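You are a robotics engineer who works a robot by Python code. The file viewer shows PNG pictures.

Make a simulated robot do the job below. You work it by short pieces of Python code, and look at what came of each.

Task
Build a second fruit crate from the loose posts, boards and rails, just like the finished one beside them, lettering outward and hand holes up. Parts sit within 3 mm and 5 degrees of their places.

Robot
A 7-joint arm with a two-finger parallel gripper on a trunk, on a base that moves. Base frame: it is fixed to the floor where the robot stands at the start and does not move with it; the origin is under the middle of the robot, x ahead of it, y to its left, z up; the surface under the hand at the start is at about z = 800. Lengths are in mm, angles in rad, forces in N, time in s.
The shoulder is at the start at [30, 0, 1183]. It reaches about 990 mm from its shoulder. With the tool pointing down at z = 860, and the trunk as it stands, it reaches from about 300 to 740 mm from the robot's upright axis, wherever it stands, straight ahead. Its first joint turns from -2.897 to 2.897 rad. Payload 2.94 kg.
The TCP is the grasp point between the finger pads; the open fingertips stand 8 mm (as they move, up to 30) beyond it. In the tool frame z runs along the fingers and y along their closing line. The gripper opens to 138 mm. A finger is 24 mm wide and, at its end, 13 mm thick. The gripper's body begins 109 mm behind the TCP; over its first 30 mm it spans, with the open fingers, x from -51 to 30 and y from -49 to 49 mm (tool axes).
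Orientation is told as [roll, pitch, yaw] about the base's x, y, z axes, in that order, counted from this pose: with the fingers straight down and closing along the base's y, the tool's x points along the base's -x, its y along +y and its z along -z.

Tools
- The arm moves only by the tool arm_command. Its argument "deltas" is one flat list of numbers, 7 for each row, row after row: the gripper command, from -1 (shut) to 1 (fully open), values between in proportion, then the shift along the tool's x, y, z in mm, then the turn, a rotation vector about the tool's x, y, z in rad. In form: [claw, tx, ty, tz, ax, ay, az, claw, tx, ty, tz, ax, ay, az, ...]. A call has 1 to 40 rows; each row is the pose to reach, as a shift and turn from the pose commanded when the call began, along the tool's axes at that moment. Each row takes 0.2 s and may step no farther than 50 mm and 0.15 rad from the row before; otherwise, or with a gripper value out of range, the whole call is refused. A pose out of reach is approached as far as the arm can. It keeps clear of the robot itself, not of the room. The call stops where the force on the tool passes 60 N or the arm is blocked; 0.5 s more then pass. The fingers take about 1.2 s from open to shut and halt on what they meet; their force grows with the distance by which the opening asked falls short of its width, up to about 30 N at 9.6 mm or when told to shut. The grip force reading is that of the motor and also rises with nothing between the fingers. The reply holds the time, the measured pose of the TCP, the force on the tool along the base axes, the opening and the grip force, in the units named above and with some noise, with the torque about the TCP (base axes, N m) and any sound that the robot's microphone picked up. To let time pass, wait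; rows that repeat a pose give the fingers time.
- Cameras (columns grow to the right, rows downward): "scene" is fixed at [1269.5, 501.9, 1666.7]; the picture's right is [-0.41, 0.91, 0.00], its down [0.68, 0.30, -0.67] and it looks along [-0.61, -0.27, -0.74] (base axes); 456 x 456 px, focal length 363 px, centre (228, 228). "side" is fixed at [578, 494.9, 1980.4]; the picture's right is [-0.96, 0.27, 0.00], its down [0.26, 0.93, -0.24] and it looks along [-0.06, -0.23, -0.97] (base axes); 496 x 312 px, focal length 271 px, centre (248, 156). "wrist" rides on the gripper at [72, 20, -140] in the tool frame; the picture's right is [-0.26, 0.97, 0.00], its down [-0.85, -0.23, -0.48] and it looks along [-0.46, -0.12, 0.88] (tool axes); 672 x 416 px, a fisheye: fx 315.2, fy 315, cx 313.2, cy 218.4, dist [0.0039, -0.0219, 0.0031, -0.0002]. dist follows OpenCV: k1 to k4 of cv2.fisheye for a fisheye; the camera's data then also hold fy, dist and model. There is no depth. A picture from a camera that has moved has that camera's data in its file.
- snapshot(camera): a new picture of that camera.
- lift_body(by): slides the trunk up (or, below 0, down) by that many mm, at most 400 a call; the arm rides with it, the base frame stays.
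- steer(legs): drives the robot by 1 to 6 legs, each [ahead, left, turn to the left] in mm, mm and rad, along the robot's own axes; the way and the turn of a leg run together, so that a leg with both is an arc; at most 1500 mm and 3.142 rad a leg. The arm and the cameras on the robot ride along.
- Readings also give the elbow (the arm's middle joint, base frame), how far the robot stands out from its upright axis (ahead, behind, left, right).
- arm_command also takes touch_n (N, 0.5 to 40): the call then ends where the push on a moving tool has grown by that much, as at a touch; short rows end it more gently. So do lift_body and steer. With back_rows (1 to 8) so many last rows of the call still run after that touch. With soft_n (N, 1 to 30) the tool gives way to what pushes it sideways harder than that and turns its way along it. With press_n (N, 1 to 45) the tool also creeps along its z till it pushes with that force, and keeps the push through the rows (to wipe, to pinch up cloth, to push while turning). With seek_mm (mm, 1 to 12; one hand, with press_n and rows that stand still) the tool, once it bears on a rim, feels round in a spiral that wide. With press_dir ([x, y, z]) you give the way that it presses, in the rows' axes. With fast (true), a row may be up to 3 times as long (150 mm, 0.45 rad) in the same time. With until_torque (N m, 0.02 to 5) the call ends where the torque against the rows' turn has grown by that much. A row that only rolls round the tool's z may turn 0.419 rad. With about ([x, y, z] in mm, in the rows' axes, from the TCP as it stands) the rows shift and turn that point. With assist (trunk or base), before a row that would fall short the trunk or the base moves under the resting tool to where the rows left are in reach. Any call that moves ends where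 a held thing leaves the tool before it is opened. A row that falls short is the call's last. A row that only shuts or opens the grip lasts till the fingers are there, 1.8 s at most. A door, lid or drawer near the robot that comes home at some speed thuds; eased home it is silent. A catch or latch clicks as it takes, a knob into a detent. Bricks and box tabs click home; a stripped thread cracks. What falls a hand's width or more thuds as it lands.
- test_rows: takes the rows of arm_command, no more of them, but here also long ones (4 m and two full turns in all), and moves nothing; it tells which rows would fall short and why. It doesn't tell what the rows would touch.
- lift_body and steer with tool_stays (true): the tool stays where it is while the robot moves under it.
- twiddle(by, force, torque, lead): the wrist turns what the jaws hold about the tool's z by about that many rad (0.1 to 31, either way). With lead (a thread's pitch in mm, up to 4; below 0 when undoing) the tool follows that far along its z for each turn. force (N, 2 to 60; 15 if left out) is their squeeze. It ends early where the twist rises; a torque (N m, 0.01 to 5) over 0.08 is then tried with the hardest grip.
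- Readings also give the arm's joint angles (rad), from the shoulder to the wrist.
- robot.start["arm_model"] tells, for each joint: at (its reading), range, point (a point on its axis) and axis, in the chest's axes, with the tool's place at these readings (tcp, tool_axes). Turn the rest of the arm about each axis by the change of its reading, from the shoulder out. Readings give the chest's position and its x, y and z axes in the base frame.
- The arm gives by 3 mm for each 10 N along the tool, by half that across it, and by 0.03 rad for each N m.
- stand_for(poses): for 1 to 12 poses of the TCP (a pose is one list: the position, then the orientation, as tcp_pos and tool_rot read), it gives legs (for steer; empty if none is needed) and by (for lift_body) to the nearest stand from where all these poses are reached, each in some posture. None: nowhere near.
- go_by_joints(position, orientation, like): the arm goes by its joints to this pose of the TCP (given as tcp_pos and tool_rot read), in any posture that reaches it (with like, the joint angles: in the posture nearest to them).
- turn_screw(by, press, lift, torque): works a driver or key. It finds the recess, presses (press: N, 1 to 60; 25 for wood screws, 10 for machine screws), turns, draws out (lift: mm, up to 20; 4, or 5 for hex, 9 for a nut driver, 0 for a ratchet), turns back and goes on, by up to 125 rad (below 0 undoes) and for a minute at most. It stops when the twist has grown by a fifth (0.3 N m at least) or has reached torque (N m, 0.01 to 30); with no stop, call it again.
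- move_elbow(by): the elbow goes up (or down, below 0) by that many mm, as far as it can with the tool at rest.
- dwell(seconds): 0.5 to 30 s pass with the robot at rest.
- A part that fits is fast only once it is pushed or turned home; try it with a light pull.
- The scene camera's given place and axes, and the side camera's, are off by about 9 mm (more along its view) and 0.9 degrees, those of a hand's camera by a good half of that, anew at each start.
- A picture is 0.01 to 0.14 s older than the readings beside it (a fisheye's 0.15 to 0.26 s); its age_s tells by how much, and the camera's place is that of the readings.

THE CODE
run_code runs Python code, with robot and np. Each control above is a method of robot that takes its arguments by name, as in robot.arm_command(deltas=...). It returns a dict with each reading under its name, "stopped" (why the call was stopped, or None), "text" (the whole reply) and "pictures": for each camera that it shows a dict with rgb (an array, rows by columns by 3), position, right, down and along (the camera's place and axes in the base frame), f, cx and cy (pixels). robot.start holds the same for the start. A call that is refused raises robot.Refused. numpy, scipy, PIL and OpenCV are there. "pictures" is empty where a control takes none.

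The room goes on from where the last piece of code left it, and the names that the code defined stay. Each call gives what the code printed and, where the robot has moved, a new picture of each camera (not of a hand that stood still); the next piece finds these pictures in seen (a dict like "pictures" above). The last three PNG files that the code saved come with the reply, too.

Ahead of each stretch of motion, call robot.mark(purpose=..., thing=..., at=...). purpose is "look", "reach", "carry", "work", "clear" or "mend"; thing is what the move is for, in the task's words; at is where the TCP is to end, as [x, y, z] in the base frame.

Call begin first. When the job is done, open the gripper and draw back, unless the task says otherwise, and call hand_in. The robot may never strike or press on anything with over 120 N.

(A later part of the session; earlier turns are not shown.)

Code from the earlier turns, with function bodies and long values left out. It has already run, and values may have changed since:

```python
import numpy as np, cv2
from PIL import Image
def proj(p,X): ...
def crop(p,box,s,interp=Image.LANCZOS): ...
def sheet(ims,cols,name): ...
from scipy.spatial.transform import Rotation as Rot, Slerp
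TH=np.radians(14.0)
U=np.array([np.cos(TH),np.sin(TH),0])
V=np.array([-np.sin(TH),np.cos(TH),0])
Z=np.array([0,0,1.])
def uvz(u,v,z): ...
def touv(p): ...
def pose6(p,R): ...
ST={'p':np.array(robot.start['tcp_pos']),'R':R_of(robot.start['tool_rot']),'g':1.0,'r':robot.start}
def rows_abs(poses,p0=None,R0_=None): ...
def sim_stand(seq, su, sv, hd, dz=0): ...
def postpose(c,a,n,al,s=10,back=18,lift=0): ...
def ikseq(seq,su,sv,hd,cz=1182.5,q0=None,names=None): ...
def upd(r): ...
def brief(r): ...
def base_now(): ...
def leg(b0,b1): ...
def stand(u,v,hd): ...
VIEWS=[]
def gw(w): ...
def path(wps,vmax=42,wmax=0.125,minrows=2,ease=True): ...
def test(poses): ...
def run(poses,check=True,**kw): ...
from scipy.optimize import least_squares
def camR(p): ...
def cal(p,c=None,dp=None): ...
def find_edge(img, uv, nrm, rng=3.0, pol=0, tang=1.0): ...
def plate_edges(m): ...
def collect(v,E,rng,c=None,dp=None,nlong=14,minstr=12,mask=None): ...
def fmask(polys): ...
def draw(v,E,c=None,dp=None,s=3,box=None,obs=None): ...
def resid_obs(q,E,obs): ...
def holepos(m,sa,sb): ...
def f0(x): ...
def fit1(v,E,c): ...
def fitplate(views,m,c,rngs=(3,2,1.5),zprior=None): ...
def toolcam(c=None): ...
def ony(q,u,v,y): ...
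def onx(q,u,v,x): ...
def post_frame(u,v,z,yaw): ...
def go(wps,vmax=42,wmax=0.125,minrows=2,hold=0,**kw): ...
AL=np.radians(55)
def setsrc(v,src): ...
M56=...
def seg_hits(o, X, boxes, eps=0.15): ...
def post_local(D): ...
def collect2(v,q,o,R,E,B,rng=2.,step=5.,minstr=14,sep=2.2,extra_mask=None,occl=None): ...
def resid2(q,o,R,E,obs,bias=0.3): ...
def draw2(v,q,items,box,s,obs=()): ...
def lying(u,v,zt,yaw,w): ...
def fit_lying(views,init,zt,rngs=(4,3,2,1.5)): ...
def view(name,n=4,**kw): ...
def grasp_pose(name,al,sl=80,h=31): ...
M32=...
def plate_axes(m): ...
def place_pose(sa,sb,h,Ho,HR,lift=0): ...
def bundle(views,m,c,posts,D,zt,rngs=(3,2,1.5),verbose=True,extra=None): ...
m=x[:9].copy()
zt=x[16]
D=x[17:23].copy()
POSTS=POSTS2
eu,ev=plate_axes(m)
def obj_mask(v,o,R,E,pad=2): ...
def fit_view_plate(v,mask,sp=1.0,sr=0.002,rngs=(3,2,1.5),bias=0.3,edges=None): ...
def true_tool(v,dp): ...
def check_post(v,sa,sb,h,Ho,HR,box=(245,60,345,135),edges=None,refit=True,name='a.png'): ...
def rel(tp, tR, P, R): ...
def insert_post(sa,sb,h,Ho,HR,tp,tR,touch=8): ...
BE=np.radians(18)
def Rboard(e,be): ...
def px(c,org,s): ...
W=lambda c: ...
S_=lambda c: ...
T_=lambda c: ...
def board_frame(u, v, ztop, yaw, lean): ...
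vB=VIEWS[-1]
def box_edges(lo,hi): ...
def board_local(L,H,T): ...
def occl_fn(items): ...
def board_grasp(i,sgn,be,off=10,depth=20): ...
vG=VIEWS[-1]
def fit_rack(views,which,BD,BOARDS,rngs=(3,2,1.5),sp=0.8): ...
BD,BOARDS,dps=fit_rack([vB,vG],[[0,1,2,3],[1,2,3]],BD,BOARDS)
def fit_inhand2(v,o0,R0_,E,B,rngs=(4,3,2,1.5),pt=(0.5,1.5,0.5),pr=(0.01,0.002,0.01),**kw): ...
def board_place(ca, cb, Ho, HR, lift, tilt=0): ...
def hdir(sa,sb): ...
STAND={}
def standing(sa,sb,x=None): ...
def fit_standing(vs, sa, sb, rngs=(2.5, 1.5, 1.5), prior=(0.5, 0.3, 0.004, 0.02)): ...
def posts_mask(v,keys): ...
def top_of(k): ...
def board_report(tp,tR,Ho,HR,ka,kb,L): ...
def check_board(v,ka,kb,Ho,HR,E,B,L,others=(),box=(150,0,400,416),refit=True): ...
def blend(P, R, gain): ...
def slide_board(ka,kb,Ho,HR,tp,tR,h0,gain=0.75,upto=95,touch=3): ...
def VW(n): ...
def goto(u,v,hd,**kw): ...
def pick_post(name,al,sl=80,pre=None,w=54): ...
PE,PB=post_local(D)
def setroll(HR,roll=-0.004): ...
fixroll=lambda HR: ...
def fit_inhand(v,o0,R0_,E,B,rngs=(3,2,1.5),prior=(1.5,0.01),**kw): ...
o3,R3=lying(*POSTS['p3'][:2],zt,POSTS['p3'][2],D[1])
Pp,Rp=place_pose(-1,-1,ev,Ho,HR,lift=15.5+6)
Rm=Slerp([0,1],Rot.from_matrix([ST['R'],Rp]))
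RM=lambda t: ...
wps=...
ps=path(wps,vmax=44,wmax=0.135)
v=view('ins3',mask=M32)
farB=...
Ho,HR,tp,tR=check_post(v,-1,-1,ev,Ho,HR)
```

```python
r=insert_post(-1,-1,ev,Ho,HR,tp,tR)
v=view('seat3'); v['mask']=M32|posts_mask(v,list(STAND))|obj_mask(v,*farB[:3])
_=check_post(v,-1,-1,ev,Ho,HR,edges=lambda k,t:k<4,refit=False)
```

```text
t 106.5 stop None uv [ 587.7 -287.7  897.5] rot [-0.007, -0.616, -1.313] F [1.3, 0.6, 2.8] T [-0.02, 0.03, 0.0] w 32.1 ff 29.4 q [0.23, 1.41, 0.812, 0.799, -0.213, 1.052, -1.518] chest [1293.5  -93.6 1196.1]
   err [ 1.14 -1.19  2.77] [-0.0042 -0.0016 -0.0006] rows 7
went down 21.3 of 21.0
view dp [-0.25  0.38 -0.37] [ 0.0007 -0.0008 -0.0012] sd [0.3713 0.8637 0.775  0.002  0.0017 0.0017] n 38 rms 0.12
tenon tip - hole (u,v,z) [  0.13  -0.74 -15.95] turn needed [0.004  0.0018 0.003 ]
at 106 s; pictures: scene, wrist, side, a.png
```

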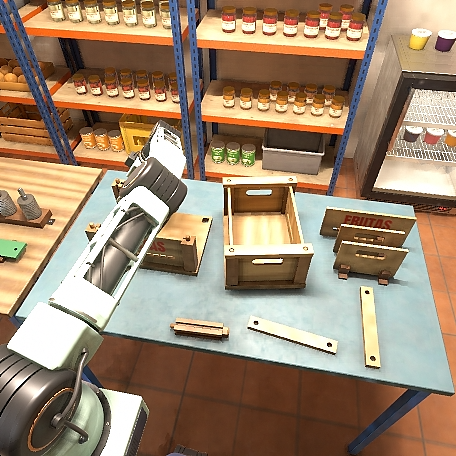

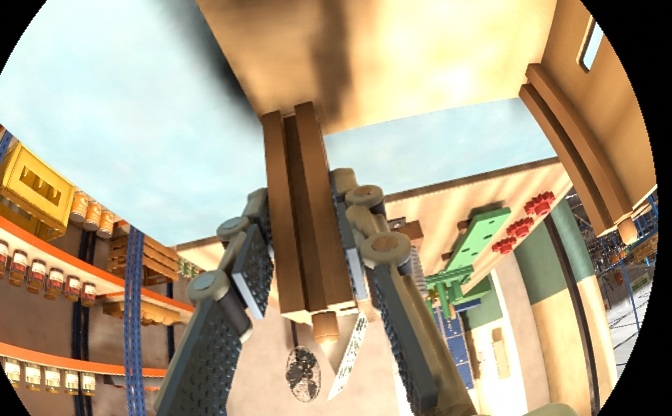

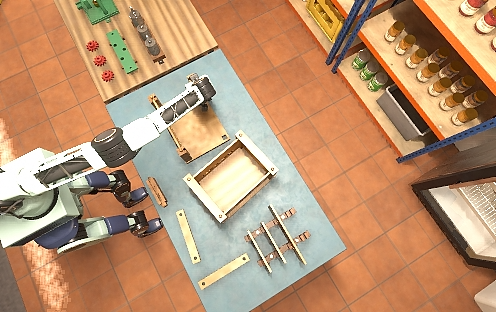

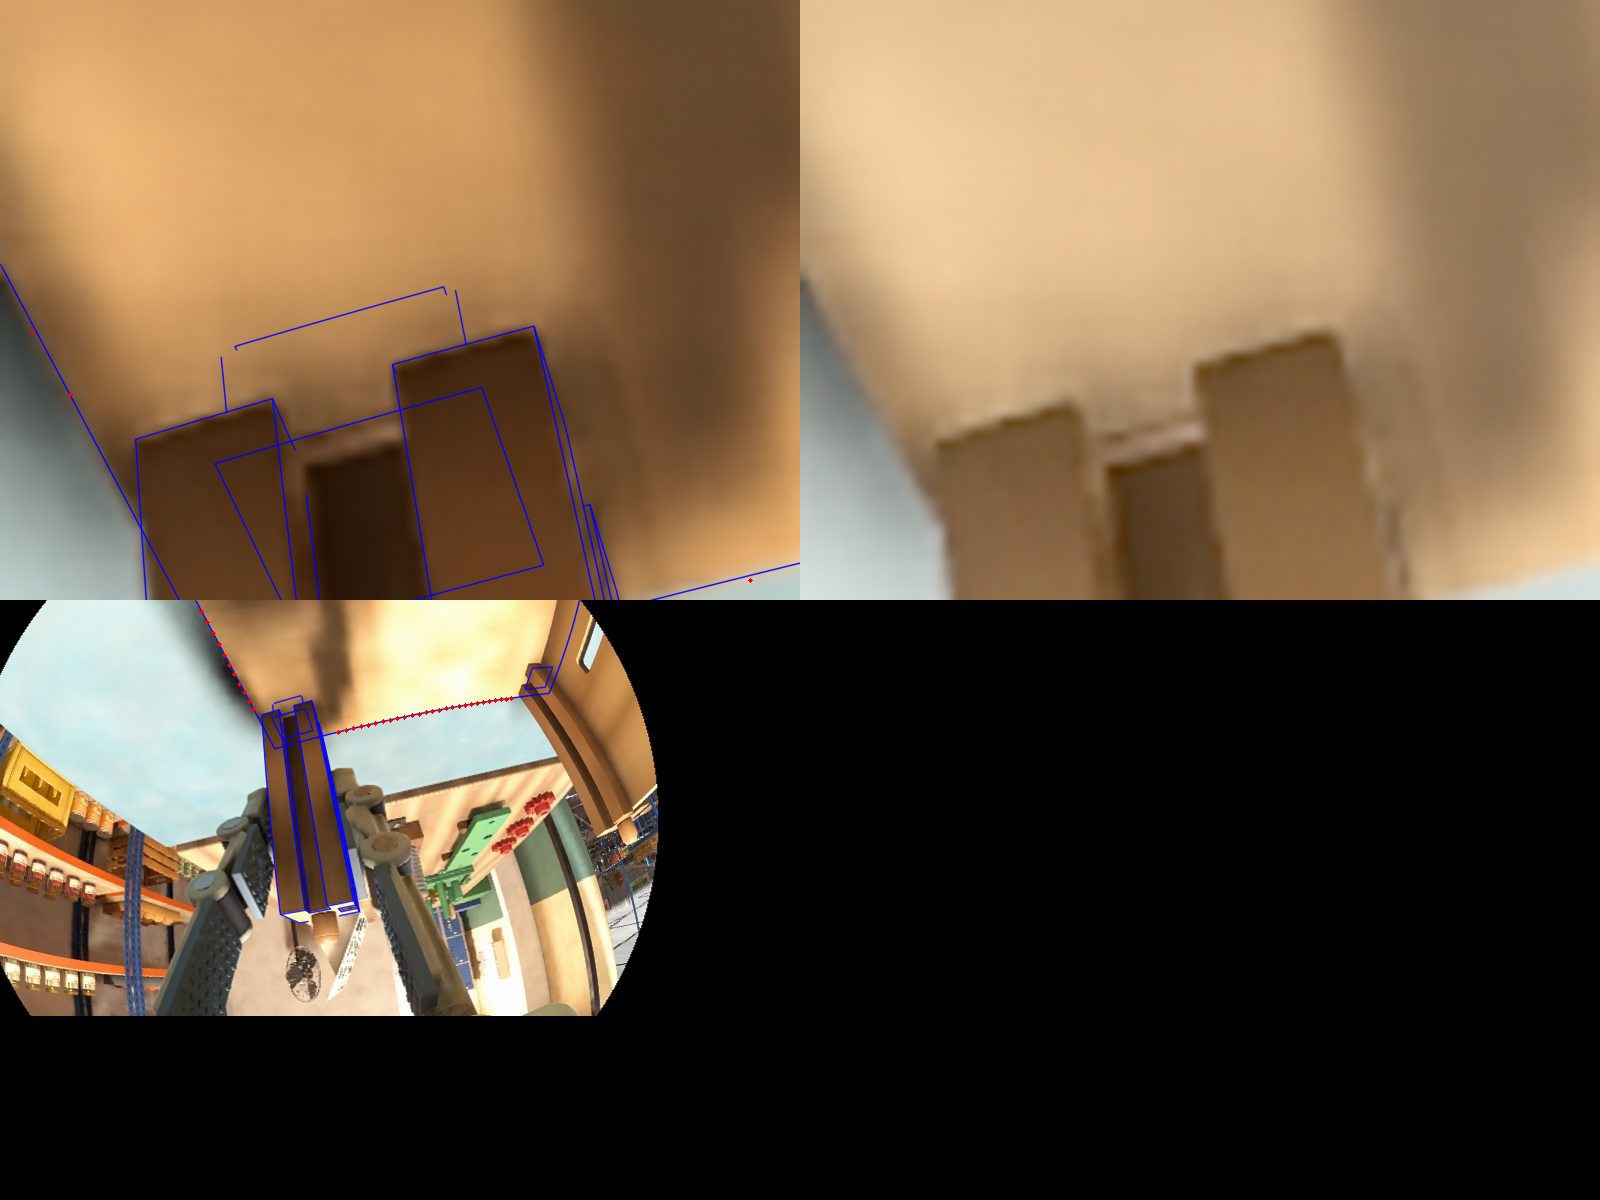

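```python
STAND[(-1,-1)]=np.zeros(6)
def release_post(name,w=54,back=70):
    Pb=ST['p']-ST['R'][:,2]*back; Rc=ST['R'].copy()
    robot.mark(purpose='clear',thing=name,at=[float(t) for t in Pb])
    ps=[(ST['p'],Rc,gw(w))]; ST['g']=gw(w)
    ps+=path([(Pb,Rc,gw(w))],vmax=35,ease=False); run(ps)
release_post('near right post')
v=view('rel3',mask=M56)
AL4=np.radians(58)
Pg,Rg,_,_=grasp_pose('p4',AL4,92)
Rm=Slerp([0,1],Rot.from_matrix([ST['R'],Rg])); RM=lambda t:Rm(t).as_matrix()
pre=[(uvz(690,-190,1030),RM(0.3),gw(54)),(uvz(860,-90,1020),RM(0.7),gw(54))]
Ho,HR=pick_post('p4',AL4,92,pre=pre)
```

```text
t 108.4 stop None uv [ 587.9 -247.8  953.5] rot [-0.008, -0.612, -1.312] F [-1.1, -0.6, -0.5] T [0.0, -0.02, -0.01] w 54.4 ff 0.0 q [0.309, 1.311, 0.824, 0.848, -0.195, 1.126, -1.524] chest [1292.7  -93.7 1197. ]
   err [ 0.32 -0.52 -1.13] [0.0037 0.0018 0.0004] rows 4
t 111.9 stop None uv [955.8 -12.8 885.3] rot [0.002, 1.014, -1.271] F [-0.1, 0.4, -0.6] T [0.03, 0.02, -0.02] w 54.4 ff 0.1 q [-0.283, 0.953, 0.185, 2.241, -1.279, 1.141, 0.099] chest [1292.8  -93.6 1196.6]
  > mean force: [0.28, -0.02, -0.12]
   err [1.8  0.97 0.08] [ 0.0019 -0.0005  0.0022] rows 17
lying [951.657  90.284  -1.516] n 76 rms 0.21
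t 114.1 stop None uv [954.5  -2.4 831.2] rot [0.004, 1.009, -1.268] F [0.8, 0.1, -0.2] T [-0.01, -0.02, -0.02] w 32.0 ff 29.8 q [-0.293, 1.115, 0.136, 2.166, -1.354, 1.094, 0.183] chest [1292.9  -93.6 1196.6]
  > mean force: [-0.17, 0.18, 0.11]
   err [-2.25 -0.8   0.98] [-0.0025 -0.003  -0.0001] rows 8
inhand d [-0.4634 -1.2632 -0.4792 -0.002   0.0064] n 151 rms 0.65
[35.62  0.99 86.32] [[-0.5273  0.8497  0.0045]
 [ 0.002  -0.004   1.    ]
 [-0.8497 -0.5273 -0.0004]]
at 114 s; pictures: scene, wrist, side, a.png, b.png
```

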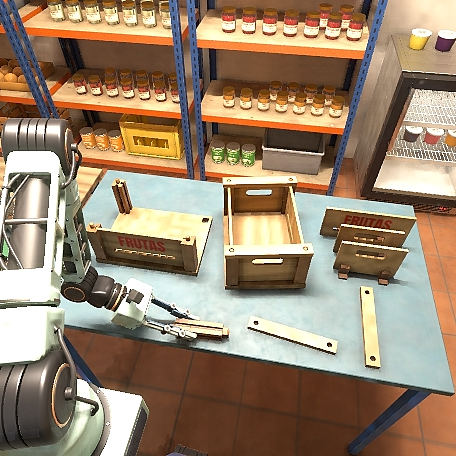

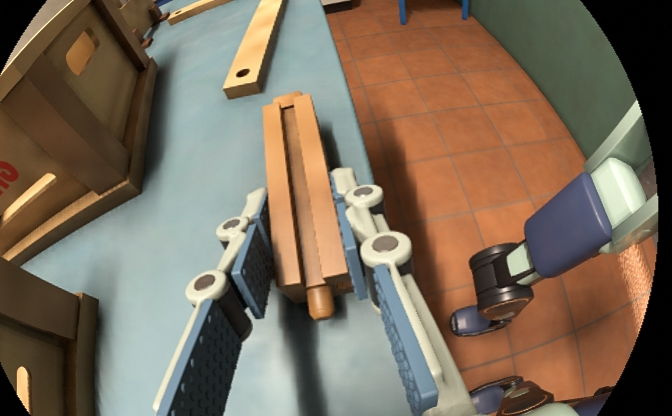

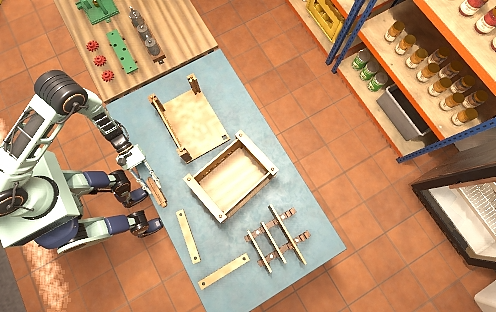

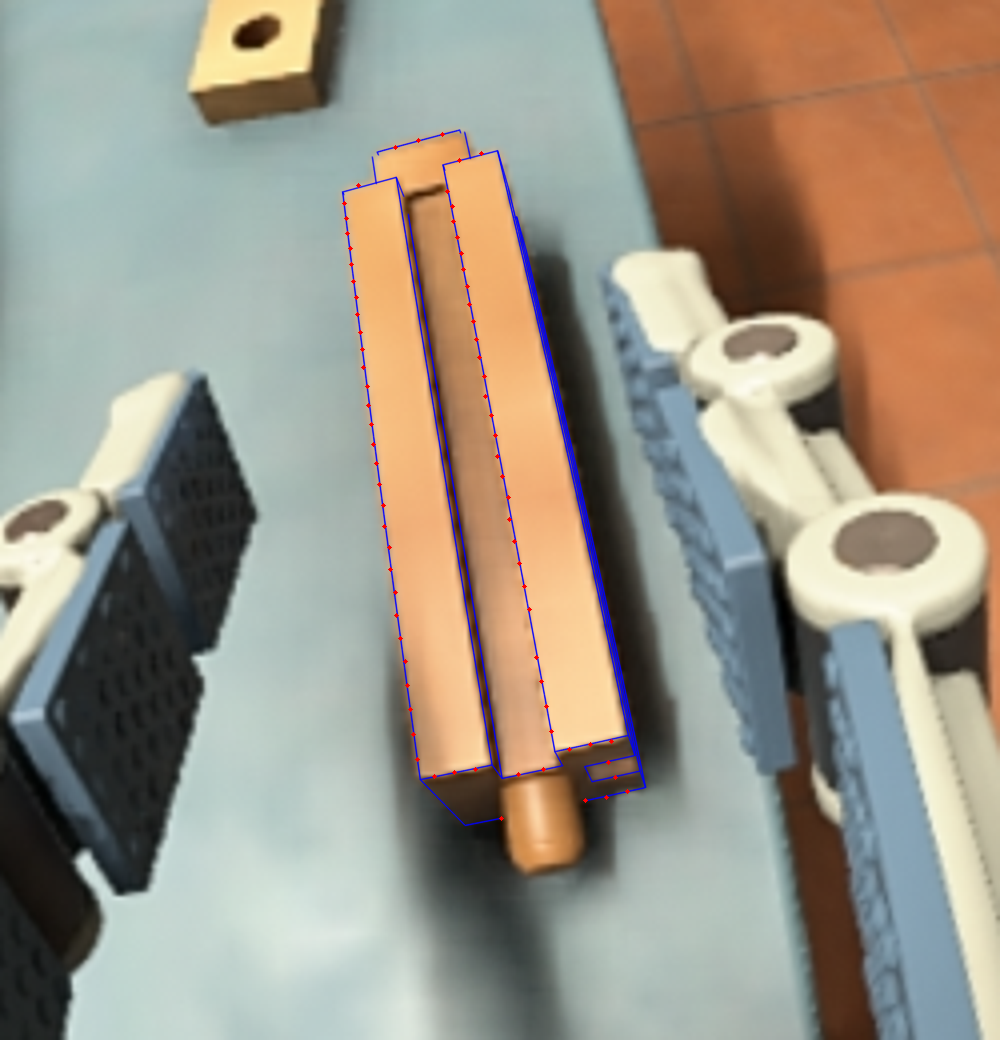

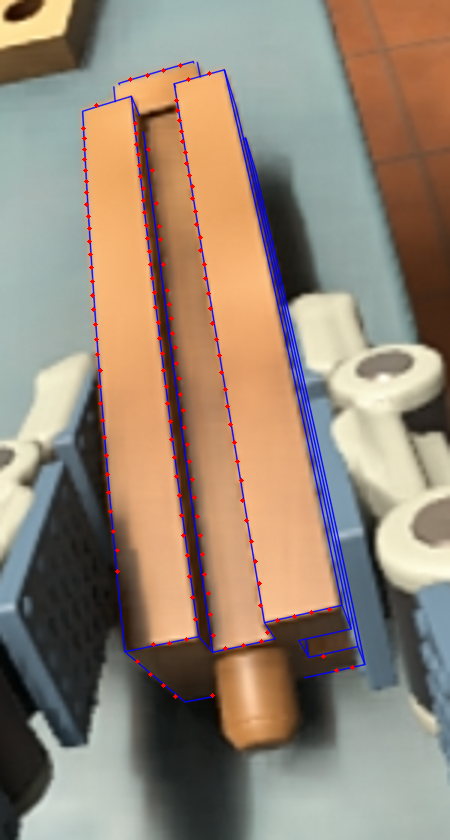

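```python
Pp,Rp=place_pose(-1,1,eu,Ho,HR,lift=15.5+6); print(touv(Pp))
Rm=Slerp([0,1],Rot.from_matrix([ST['R'],Rp])); RM=lambda t:Rm(t).as_matrix()
wps=[(ST['p']+Z*45-V*4,ST['R'],-1),(uvz(920,-55,1010),RM(0.2),-1),(uvz(770,-95,1075),RM(0.6),-1),(Pp+Z*75+U*18-V*14,RM(0.97),-1),(Pp,Rp,-1)]
ps=path(wps,vmax=44,wmax=0.135); cpos=toolcam()['position']
for P,R,g in ps: print(touv(P).round(),touv(P+R@(Ho-HR[:,0]*16)).round(),touv(P+R@cpos).round())
print(len(ps),test(ps))
```

```text
[599.41358791 -36.72498249 930.64142294]
[955.  -3. 848.] [950. 105. 832.] [982. -73. 973.]
[954.  -7. 881.] [950. 101. 864.] [ 982.  -76. 1006.]
[948. -18. 925.] [951.  88. 901.] [ 980.  -80. 1053.]
[938. -34. 969.] [945.  70. 936.] [ 973.  -89. 1098.]
[ 925.  -50. 1002.] [937.  51. 962.] [ 966.  -99. 1133.]
[ 912.  -62. 1020.] [928.  35. 971.] [ 958. -104. 1151.]
[ 893.  -73. 1035.] [913.  18. 978.] [ 946. -109. 1166.]
[ 871.  -83. 1048.] [893.   2. 983.] [ 930. -113. 1177.]
[ 846.  -91. 1059.] [869. -13. 986.] [ 912. -116. 1186.]
[ 820.  -96. 1068.] [843. -26. 988.] [ 893. -117. 1191.]
[ 794.  -98. 1073.] [817. -36. 986.] [ 875. -116. 1193.]
[ 770.  -95. 1075.] [791. -41. 982.] [ 858. -110. 1190.]
[ 745.  -89. 1073.] [763. -44. 975.] [ 840. -102. 1182.]
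[ 718.  -81. 1066.] [732. -45. 964.] [ 819.  -94. 1170.]
[ 689.  -73. 1056.] [698. -46. 951.] [ 796.  -87. 1153.]
[ 661.  -65. 1043.] [665. -46. 935.] [ 774.  -80. 1133.]
[ 637.  -58. 1026.] [634. -47. 918.] [ 755.  -74. 1110.]
[ 619.  -51. 1008.] [609. -48. 899.] [ 741.  -71. 1084.]
[607. -45. 977.] [594. -44. 869.] [ 731.  -66. 1051.]
[601. -39. 945.] [587. -40. 837.] [ 726.  -61. 1017.]
[599. -37. 931.] [584. -38. 823.] [ 724.  -59. 1003.]
21 every row is in reach
at 114 s; pictures: scene, wrist, side
```

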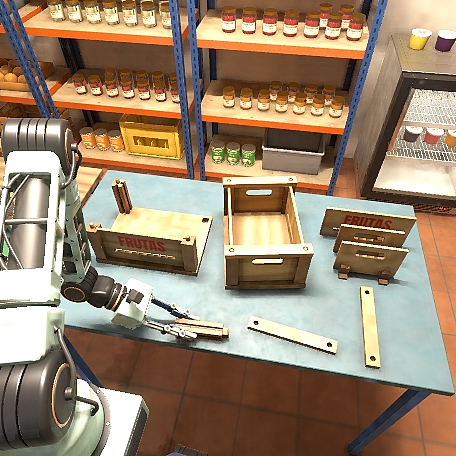

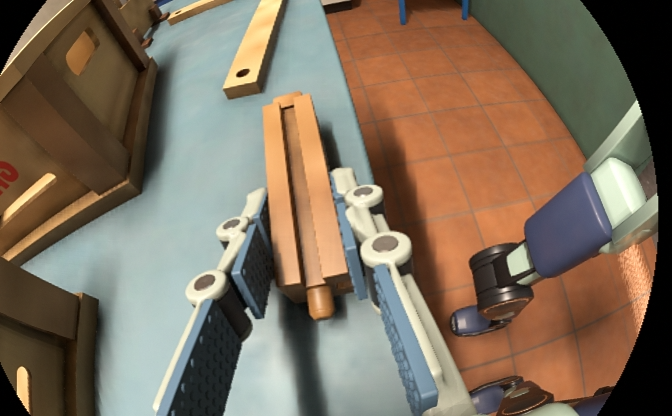

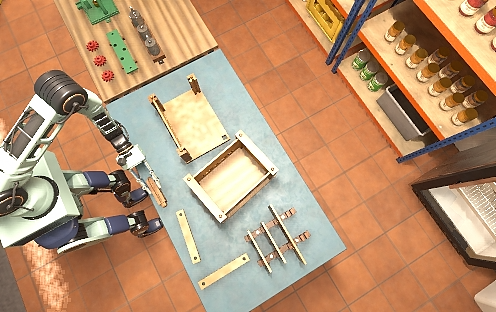

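```python
wps=[(ST['p']+Z*45-V*4,ST['R'],-1),(uvz(920,-55,1015),RM(0.2),-1),(uvz(760,-100,1088),RM(0.6),-1),(Pp+Z*80+U*18-V*14,RM(0.97),-1),(Pp,Rp,-1)]
ps=path(wps,vmax=44,wmax=0.135)
robot.mark(purpose='carry',thing='post to the near left hole of the base',at=[float(t) for t in Pp-Z*21.5])
run(ps+[ps[-1]]*2)
v=view('ins4'); v['mask']=M32|posts_mask(v,[(-1,-1)])
Ho,HR,tp,tR=check_post(v,-1,1,eu,Ho,HR)
```

```text
t 118.9 stop None uv [600.7 -36.1 929.7] rot [0.001, -0.555, -2.883] F [0.0, -0.4, -0.7] T [-0.01, -0.01, -0.04] w 32.0 ff 29.9 q [0.244, 0.819, 0.173, 1.686, -0.349, 0.101, 0.162] chest [1292.9  -93.6 1197.2]
  > mean force: [-0.38, -0.1, -1.03]
   err [ 1.3   0.63 -0.94] [ 0.0012 -0.0001  0.0035] rows 23
inhand d [ 0.0309  0.0381  0.2578  0.0033 -0.0013] n 154 rms 0.36
view dp [ 0.15  1.51 -1.44] [ 0.001  -0.0009 -0.0004] sd [0.5487 0.4239 0.5191 0.0017 0.002  0.0013] n 52 rms 0.12
tenon tip - hole (u,v,z) [1.62 2.31 3.23] turn needed [ 0.0014  0.0029 -0.0031]
at 119 s; pictures: scene, wrist, side, a.png
```

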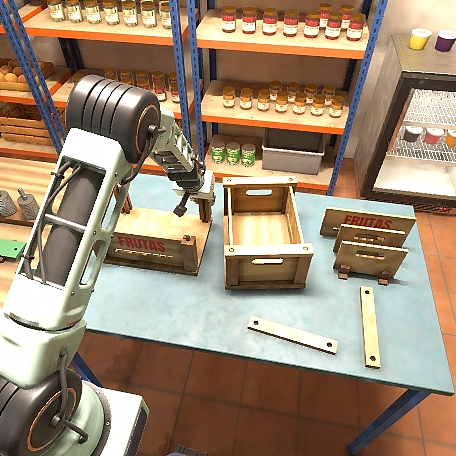

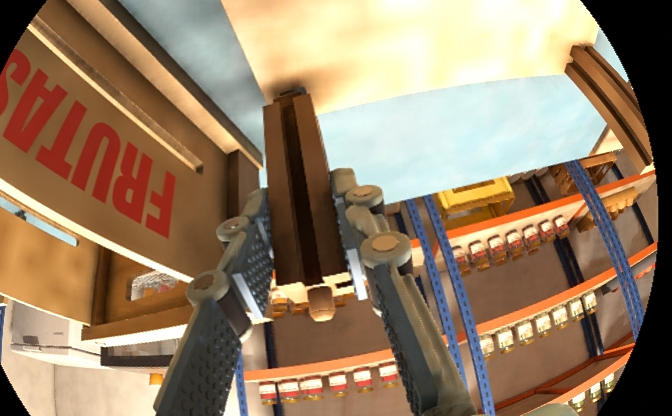

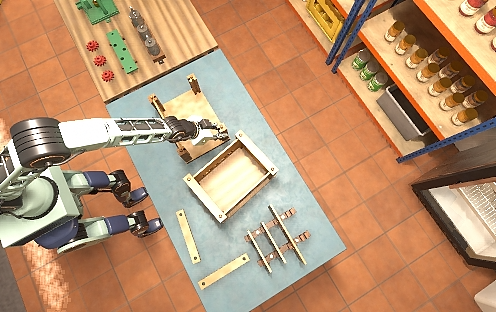

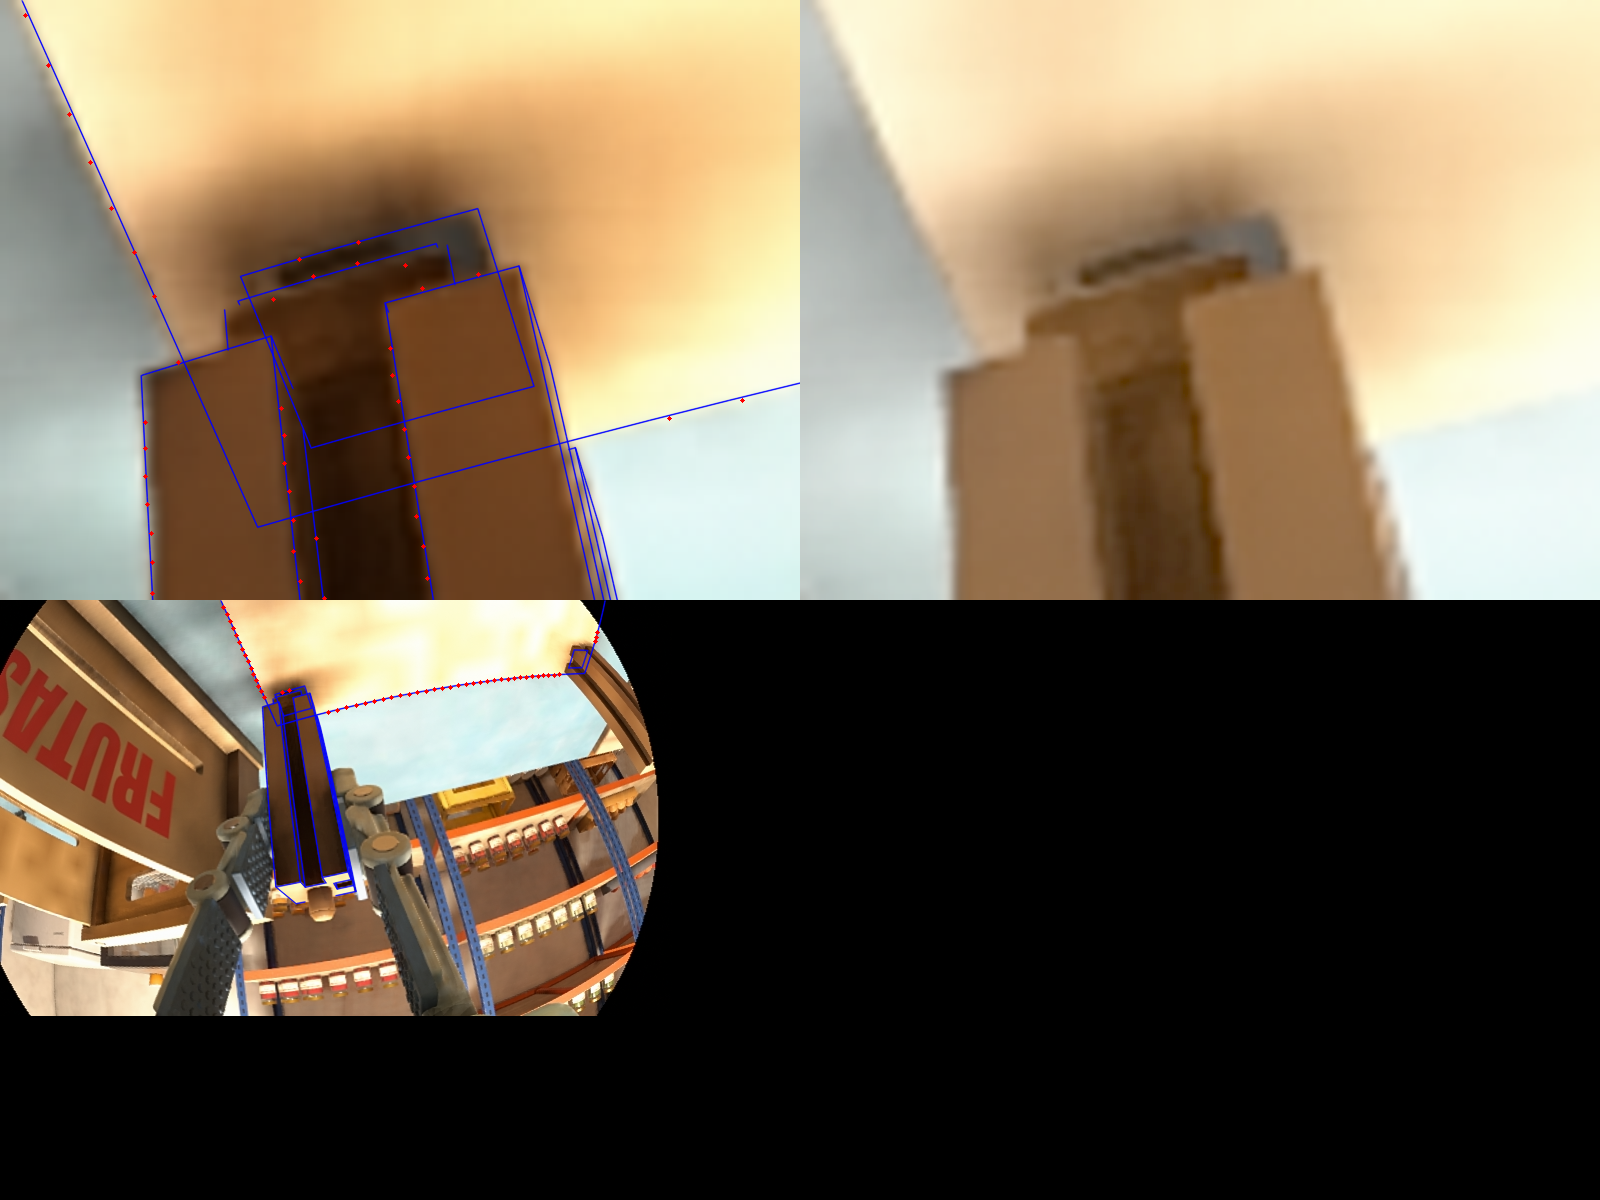

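```python
P_,R_=blend(*rel(tp,tR,*place_pose(-1,1,eu,Ho,HR,15.5+2.5)),0.85)
run([(P_,R_,-1),(P_,R_,-1),(P_,R_,-1)])
v=view('ins4b'); v['mask']=M32|posts_mask(v,[(-1,-1)])
Ho,HR,tp,tR=check_post(v,-1,1,eu,Ho,HR,refit=False)
```

```text
t 119.5 stop None uv [599.9 -37.2 929.8] rot [0.0, -0.554, -2.892] F [-0.7, 0.3, -0.9] T [0.01, -0.05, 0.0] w 32.0 ff 29.7 q [0.225, 0.819, 0.157, 1.682, -0.342, 0.103, 0.176] chest [1292.8  -93.5 1197.2]
  > mean force: [-0.13, -0.49, -0.8]
   err [0.31 0.99 0.87] [ 0.0005 -0.0034 -0.0069] rows 3
view dp [ 0.08  0.   -1.42] [ 0.0009 -0.0007  0.0009] sd [0.5182 0.407  0.4855 0.0016 0.0019 0.0012] n 55 rms 0.19
tenon tip - hole (u,v,z) [ 0.77 -0.3   3.37] turn needed [0.0006 0.0036 0.0051]
at 120 s; pictures: scene, wrist, side, a.png
```

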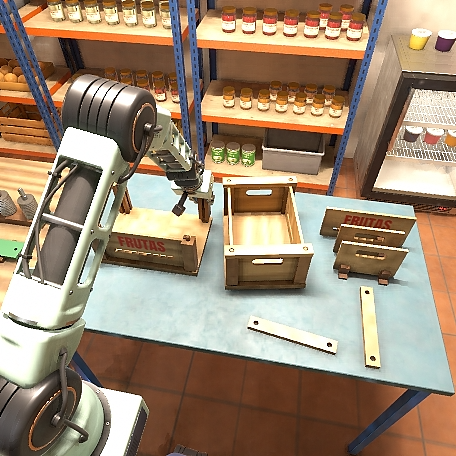

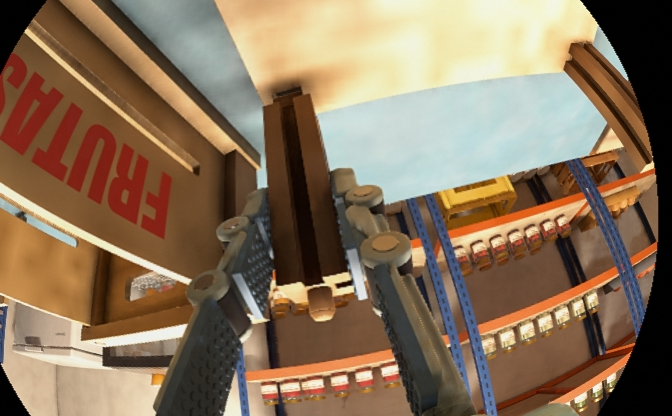

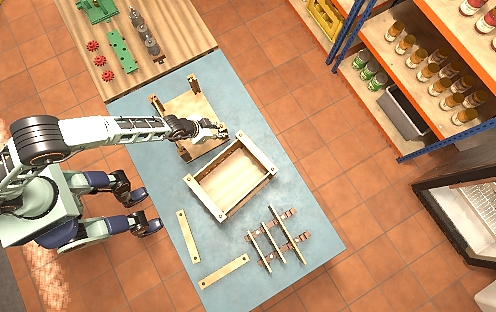

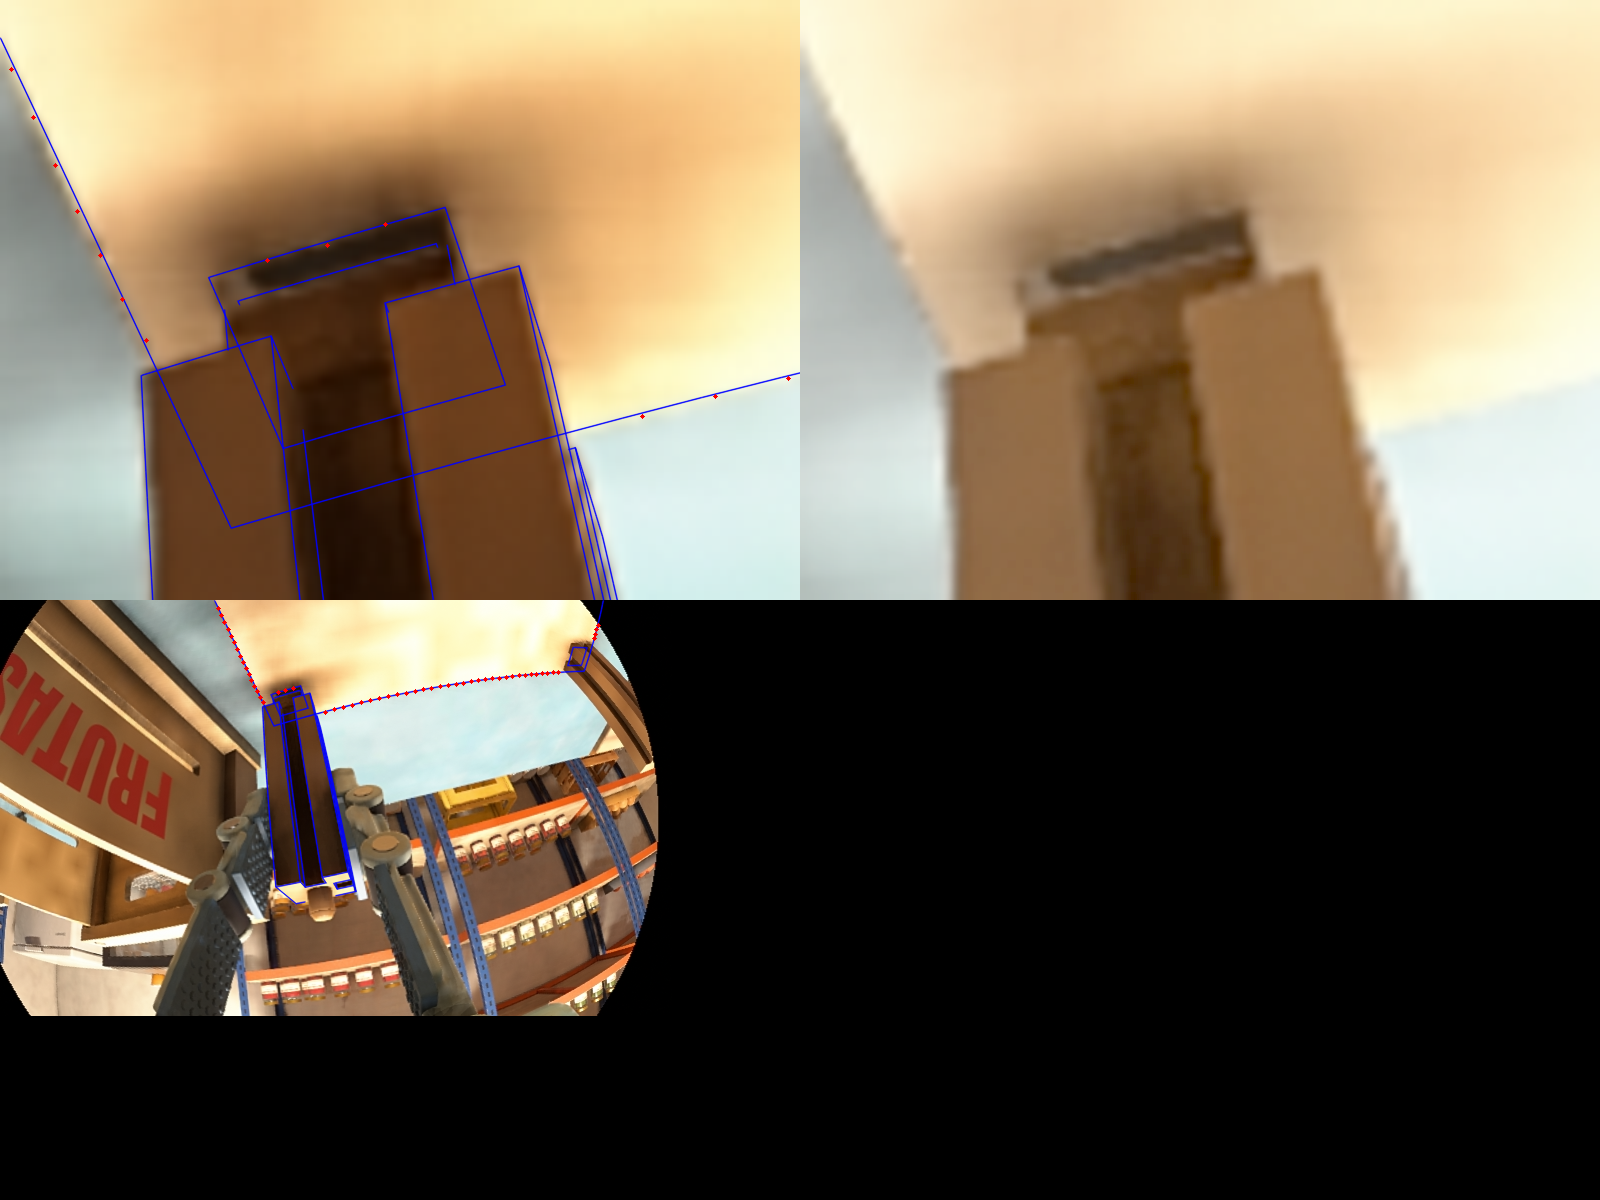

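```python
r=insert_post(-1,1,eu,Ho,HR,tp,tR)
v=view('seat4'); v['mask']=M32|posts_mask(v,[(-1,-1)])
_=check_post(v,-1,1,eu,Ho,HR,edges=lambda k,t:k<4,refit=False)
```

```text
t 121.0 stop None uv [598.1 -37.  910.7] rot [0.0, -0.564, -2.883] F [1.3, 0.0, 4.6] T [0.08, -0.08, -0.01] w 32.0 ff 30.3 q [0.218, 0.86, 0.145, 1.677, -0.346, 0.056, 0.171] chest [1294.1  -93.7 1196.2]
   err [-1.39 -0.06  2.82] [-0.0022  0.006   0.0039] rows 6
went down 19.1 of 18.9
view dp [1.15 0.37 0.  ] [-0.0006 -0.0015  0.001 ] sd [0.6939 0.3584 0.4898 0.0015 0.0024 0.0014] n 50 rms 0.16
tenon tip - hole (u,v,z) [ -0.96  -0.15 -14.24] turn needed [ 0.0023 -0.006  -0.004 ]
at 121 s; pictures: scene, wrist, side, a.png
```

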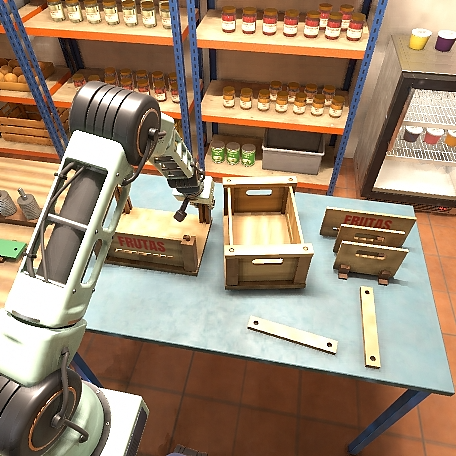

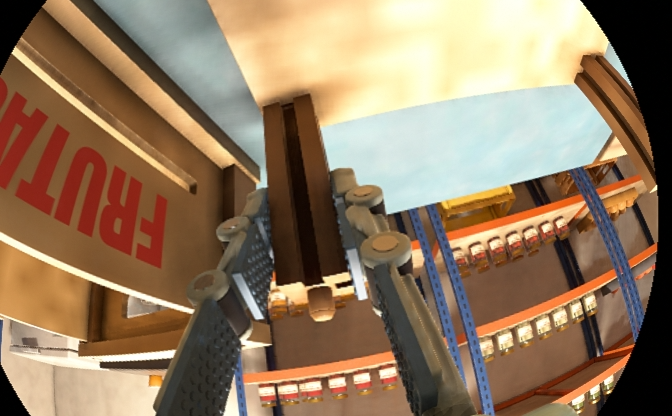

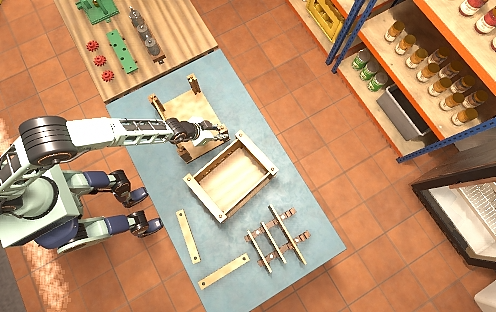

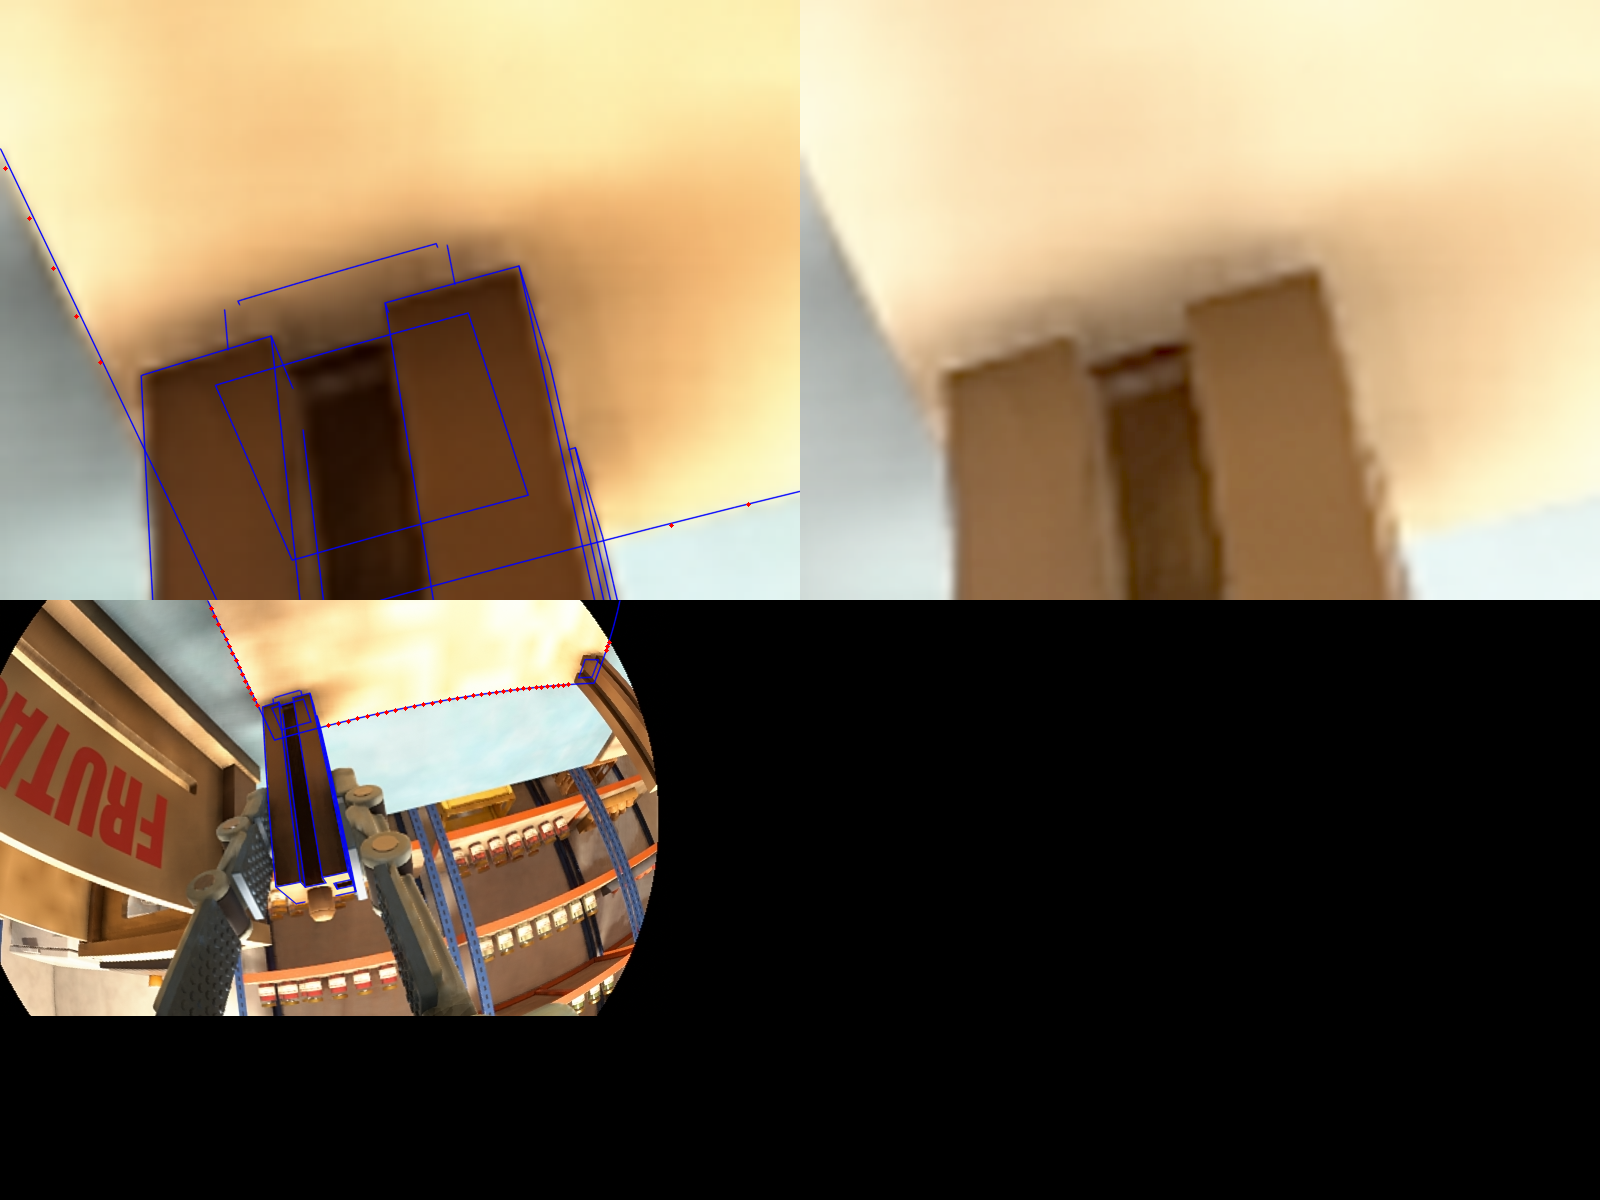

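```python
STAND[(-1,1)]=np.zeros(6)
def face_img(v,o,R,xr,zr,yoff,res=0.25,dp=None):
    xs=np.arange(xr[0],xr[1],res); zs=np.arange(zr[1],zr[0],-res); X,Zz=np.meshgrid(xs,zs)
    P=o+X[...,None]*R[:,0]+Zz[...,None]*R[:,2]+yoff*R[:,1]; uv=proj(cal(v,None,dp),P).astype(np.float32)
    im=cv2.remap(v['rgb'],uv[...,0],uv[...,1],cv2.INTER_CUBIC).copy()
    for z in np.arange(0,zr[0],-10):
        r=int((zr[1]-z)/res); cv2.line(im,(0,r),(im.shape[1],r),(255,0,0),1); cv2.putText(im,str(int(z)),(2,r-2),0,0.4,(255,0,0),1)
    for x in np.arange(-80,81,20):
        c=int((x-xr[0])/res); cv2.line(im,(c,0),(c,15),(255,0,0),1); cv2.putText(im,str(int(x)),(c,28),0,0.4,(255,0,0),1)
    return Image.fromarray(im)
o,R=board_frame(*BOARDS[3,:2],BD[2],BOARDS[3,2],0); o3_,R3_=board_frame(*BOARDS[2,:2],BD[2],BOARDS[2,2],0)
sheet([face_img(vG,o,R,(-95,95),(-125,10),3.6,dp=dps[1]),face_img(vB,o3_,R3_,(-95,95),(-125,10),3.6,dp=dps[0])],2,'a.png')
sheet([crop(VW('pre_p3'),(290,30,380,130),8),crop(VW('grip_p3'),(290,0,380,100),8)],2,'b.png')
def sim_test(seq,su,sv,hd): return robot.test_rows(deltas=rows_abs(sim_stand(seq,su,sv,hd)))['text'][:400]
HF=TH-np.pi
seqA=[(uvz(632,438,1000),Rboard(-V,0),0),(uvz(632,438,905),Rboard(-V,0),0),(uvz(650,420,1080),Rboard(-V,0),0),(uvz(687,-37,1060),Rboard(U,0),0),(uvz(687,-37,914),Rboard(U,0),0),(uvz(687,-37,1020),Rboard(U,0),0),(uvz(570,447,1000),Rboard(V,BE),0),(uvz(570,457,905),Rboard(V,BE),0),(uvz(570,457,950),Rboard(V,BE),0),(uvz(590,440,1075),Rboard(V,BE),0)]
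for sv in (300,330): print(sv,sim_test(seqA,1287,sv,HF))
seqB=[(uvz(700,0,1085),Rboard(U,BE),0),(uvz(600,-150,1085),Rboard(-V,BE),0),(uvz(586,-181,1060),Rboard(-V,BE),0),(uvz(586,-181,914),Rboard(-V,BE),0),(uvz(586,-181,1000),Rboard(-V,BE),0),(uvz(694,438,1000),Rboard(-V,0),0),(uvz(694,438,905),Rboard(-V,0),0),(uvz(710,400,1080),Rboard(-V,0),0),(uvz(691,-302,1060),Rboard(U,0),0),(uvz(691,-302,914),Rboard(U,0),0)]
for sv in (40,60): print(sv,sim_test(seqB,1287,sv,HF))
```

```text
300 every row is in reach
330 every row is in reach
40 every row is in reach
60 every row is in reach
at 121 s; pictures: scene, wrist, side, a.png, b.png
```

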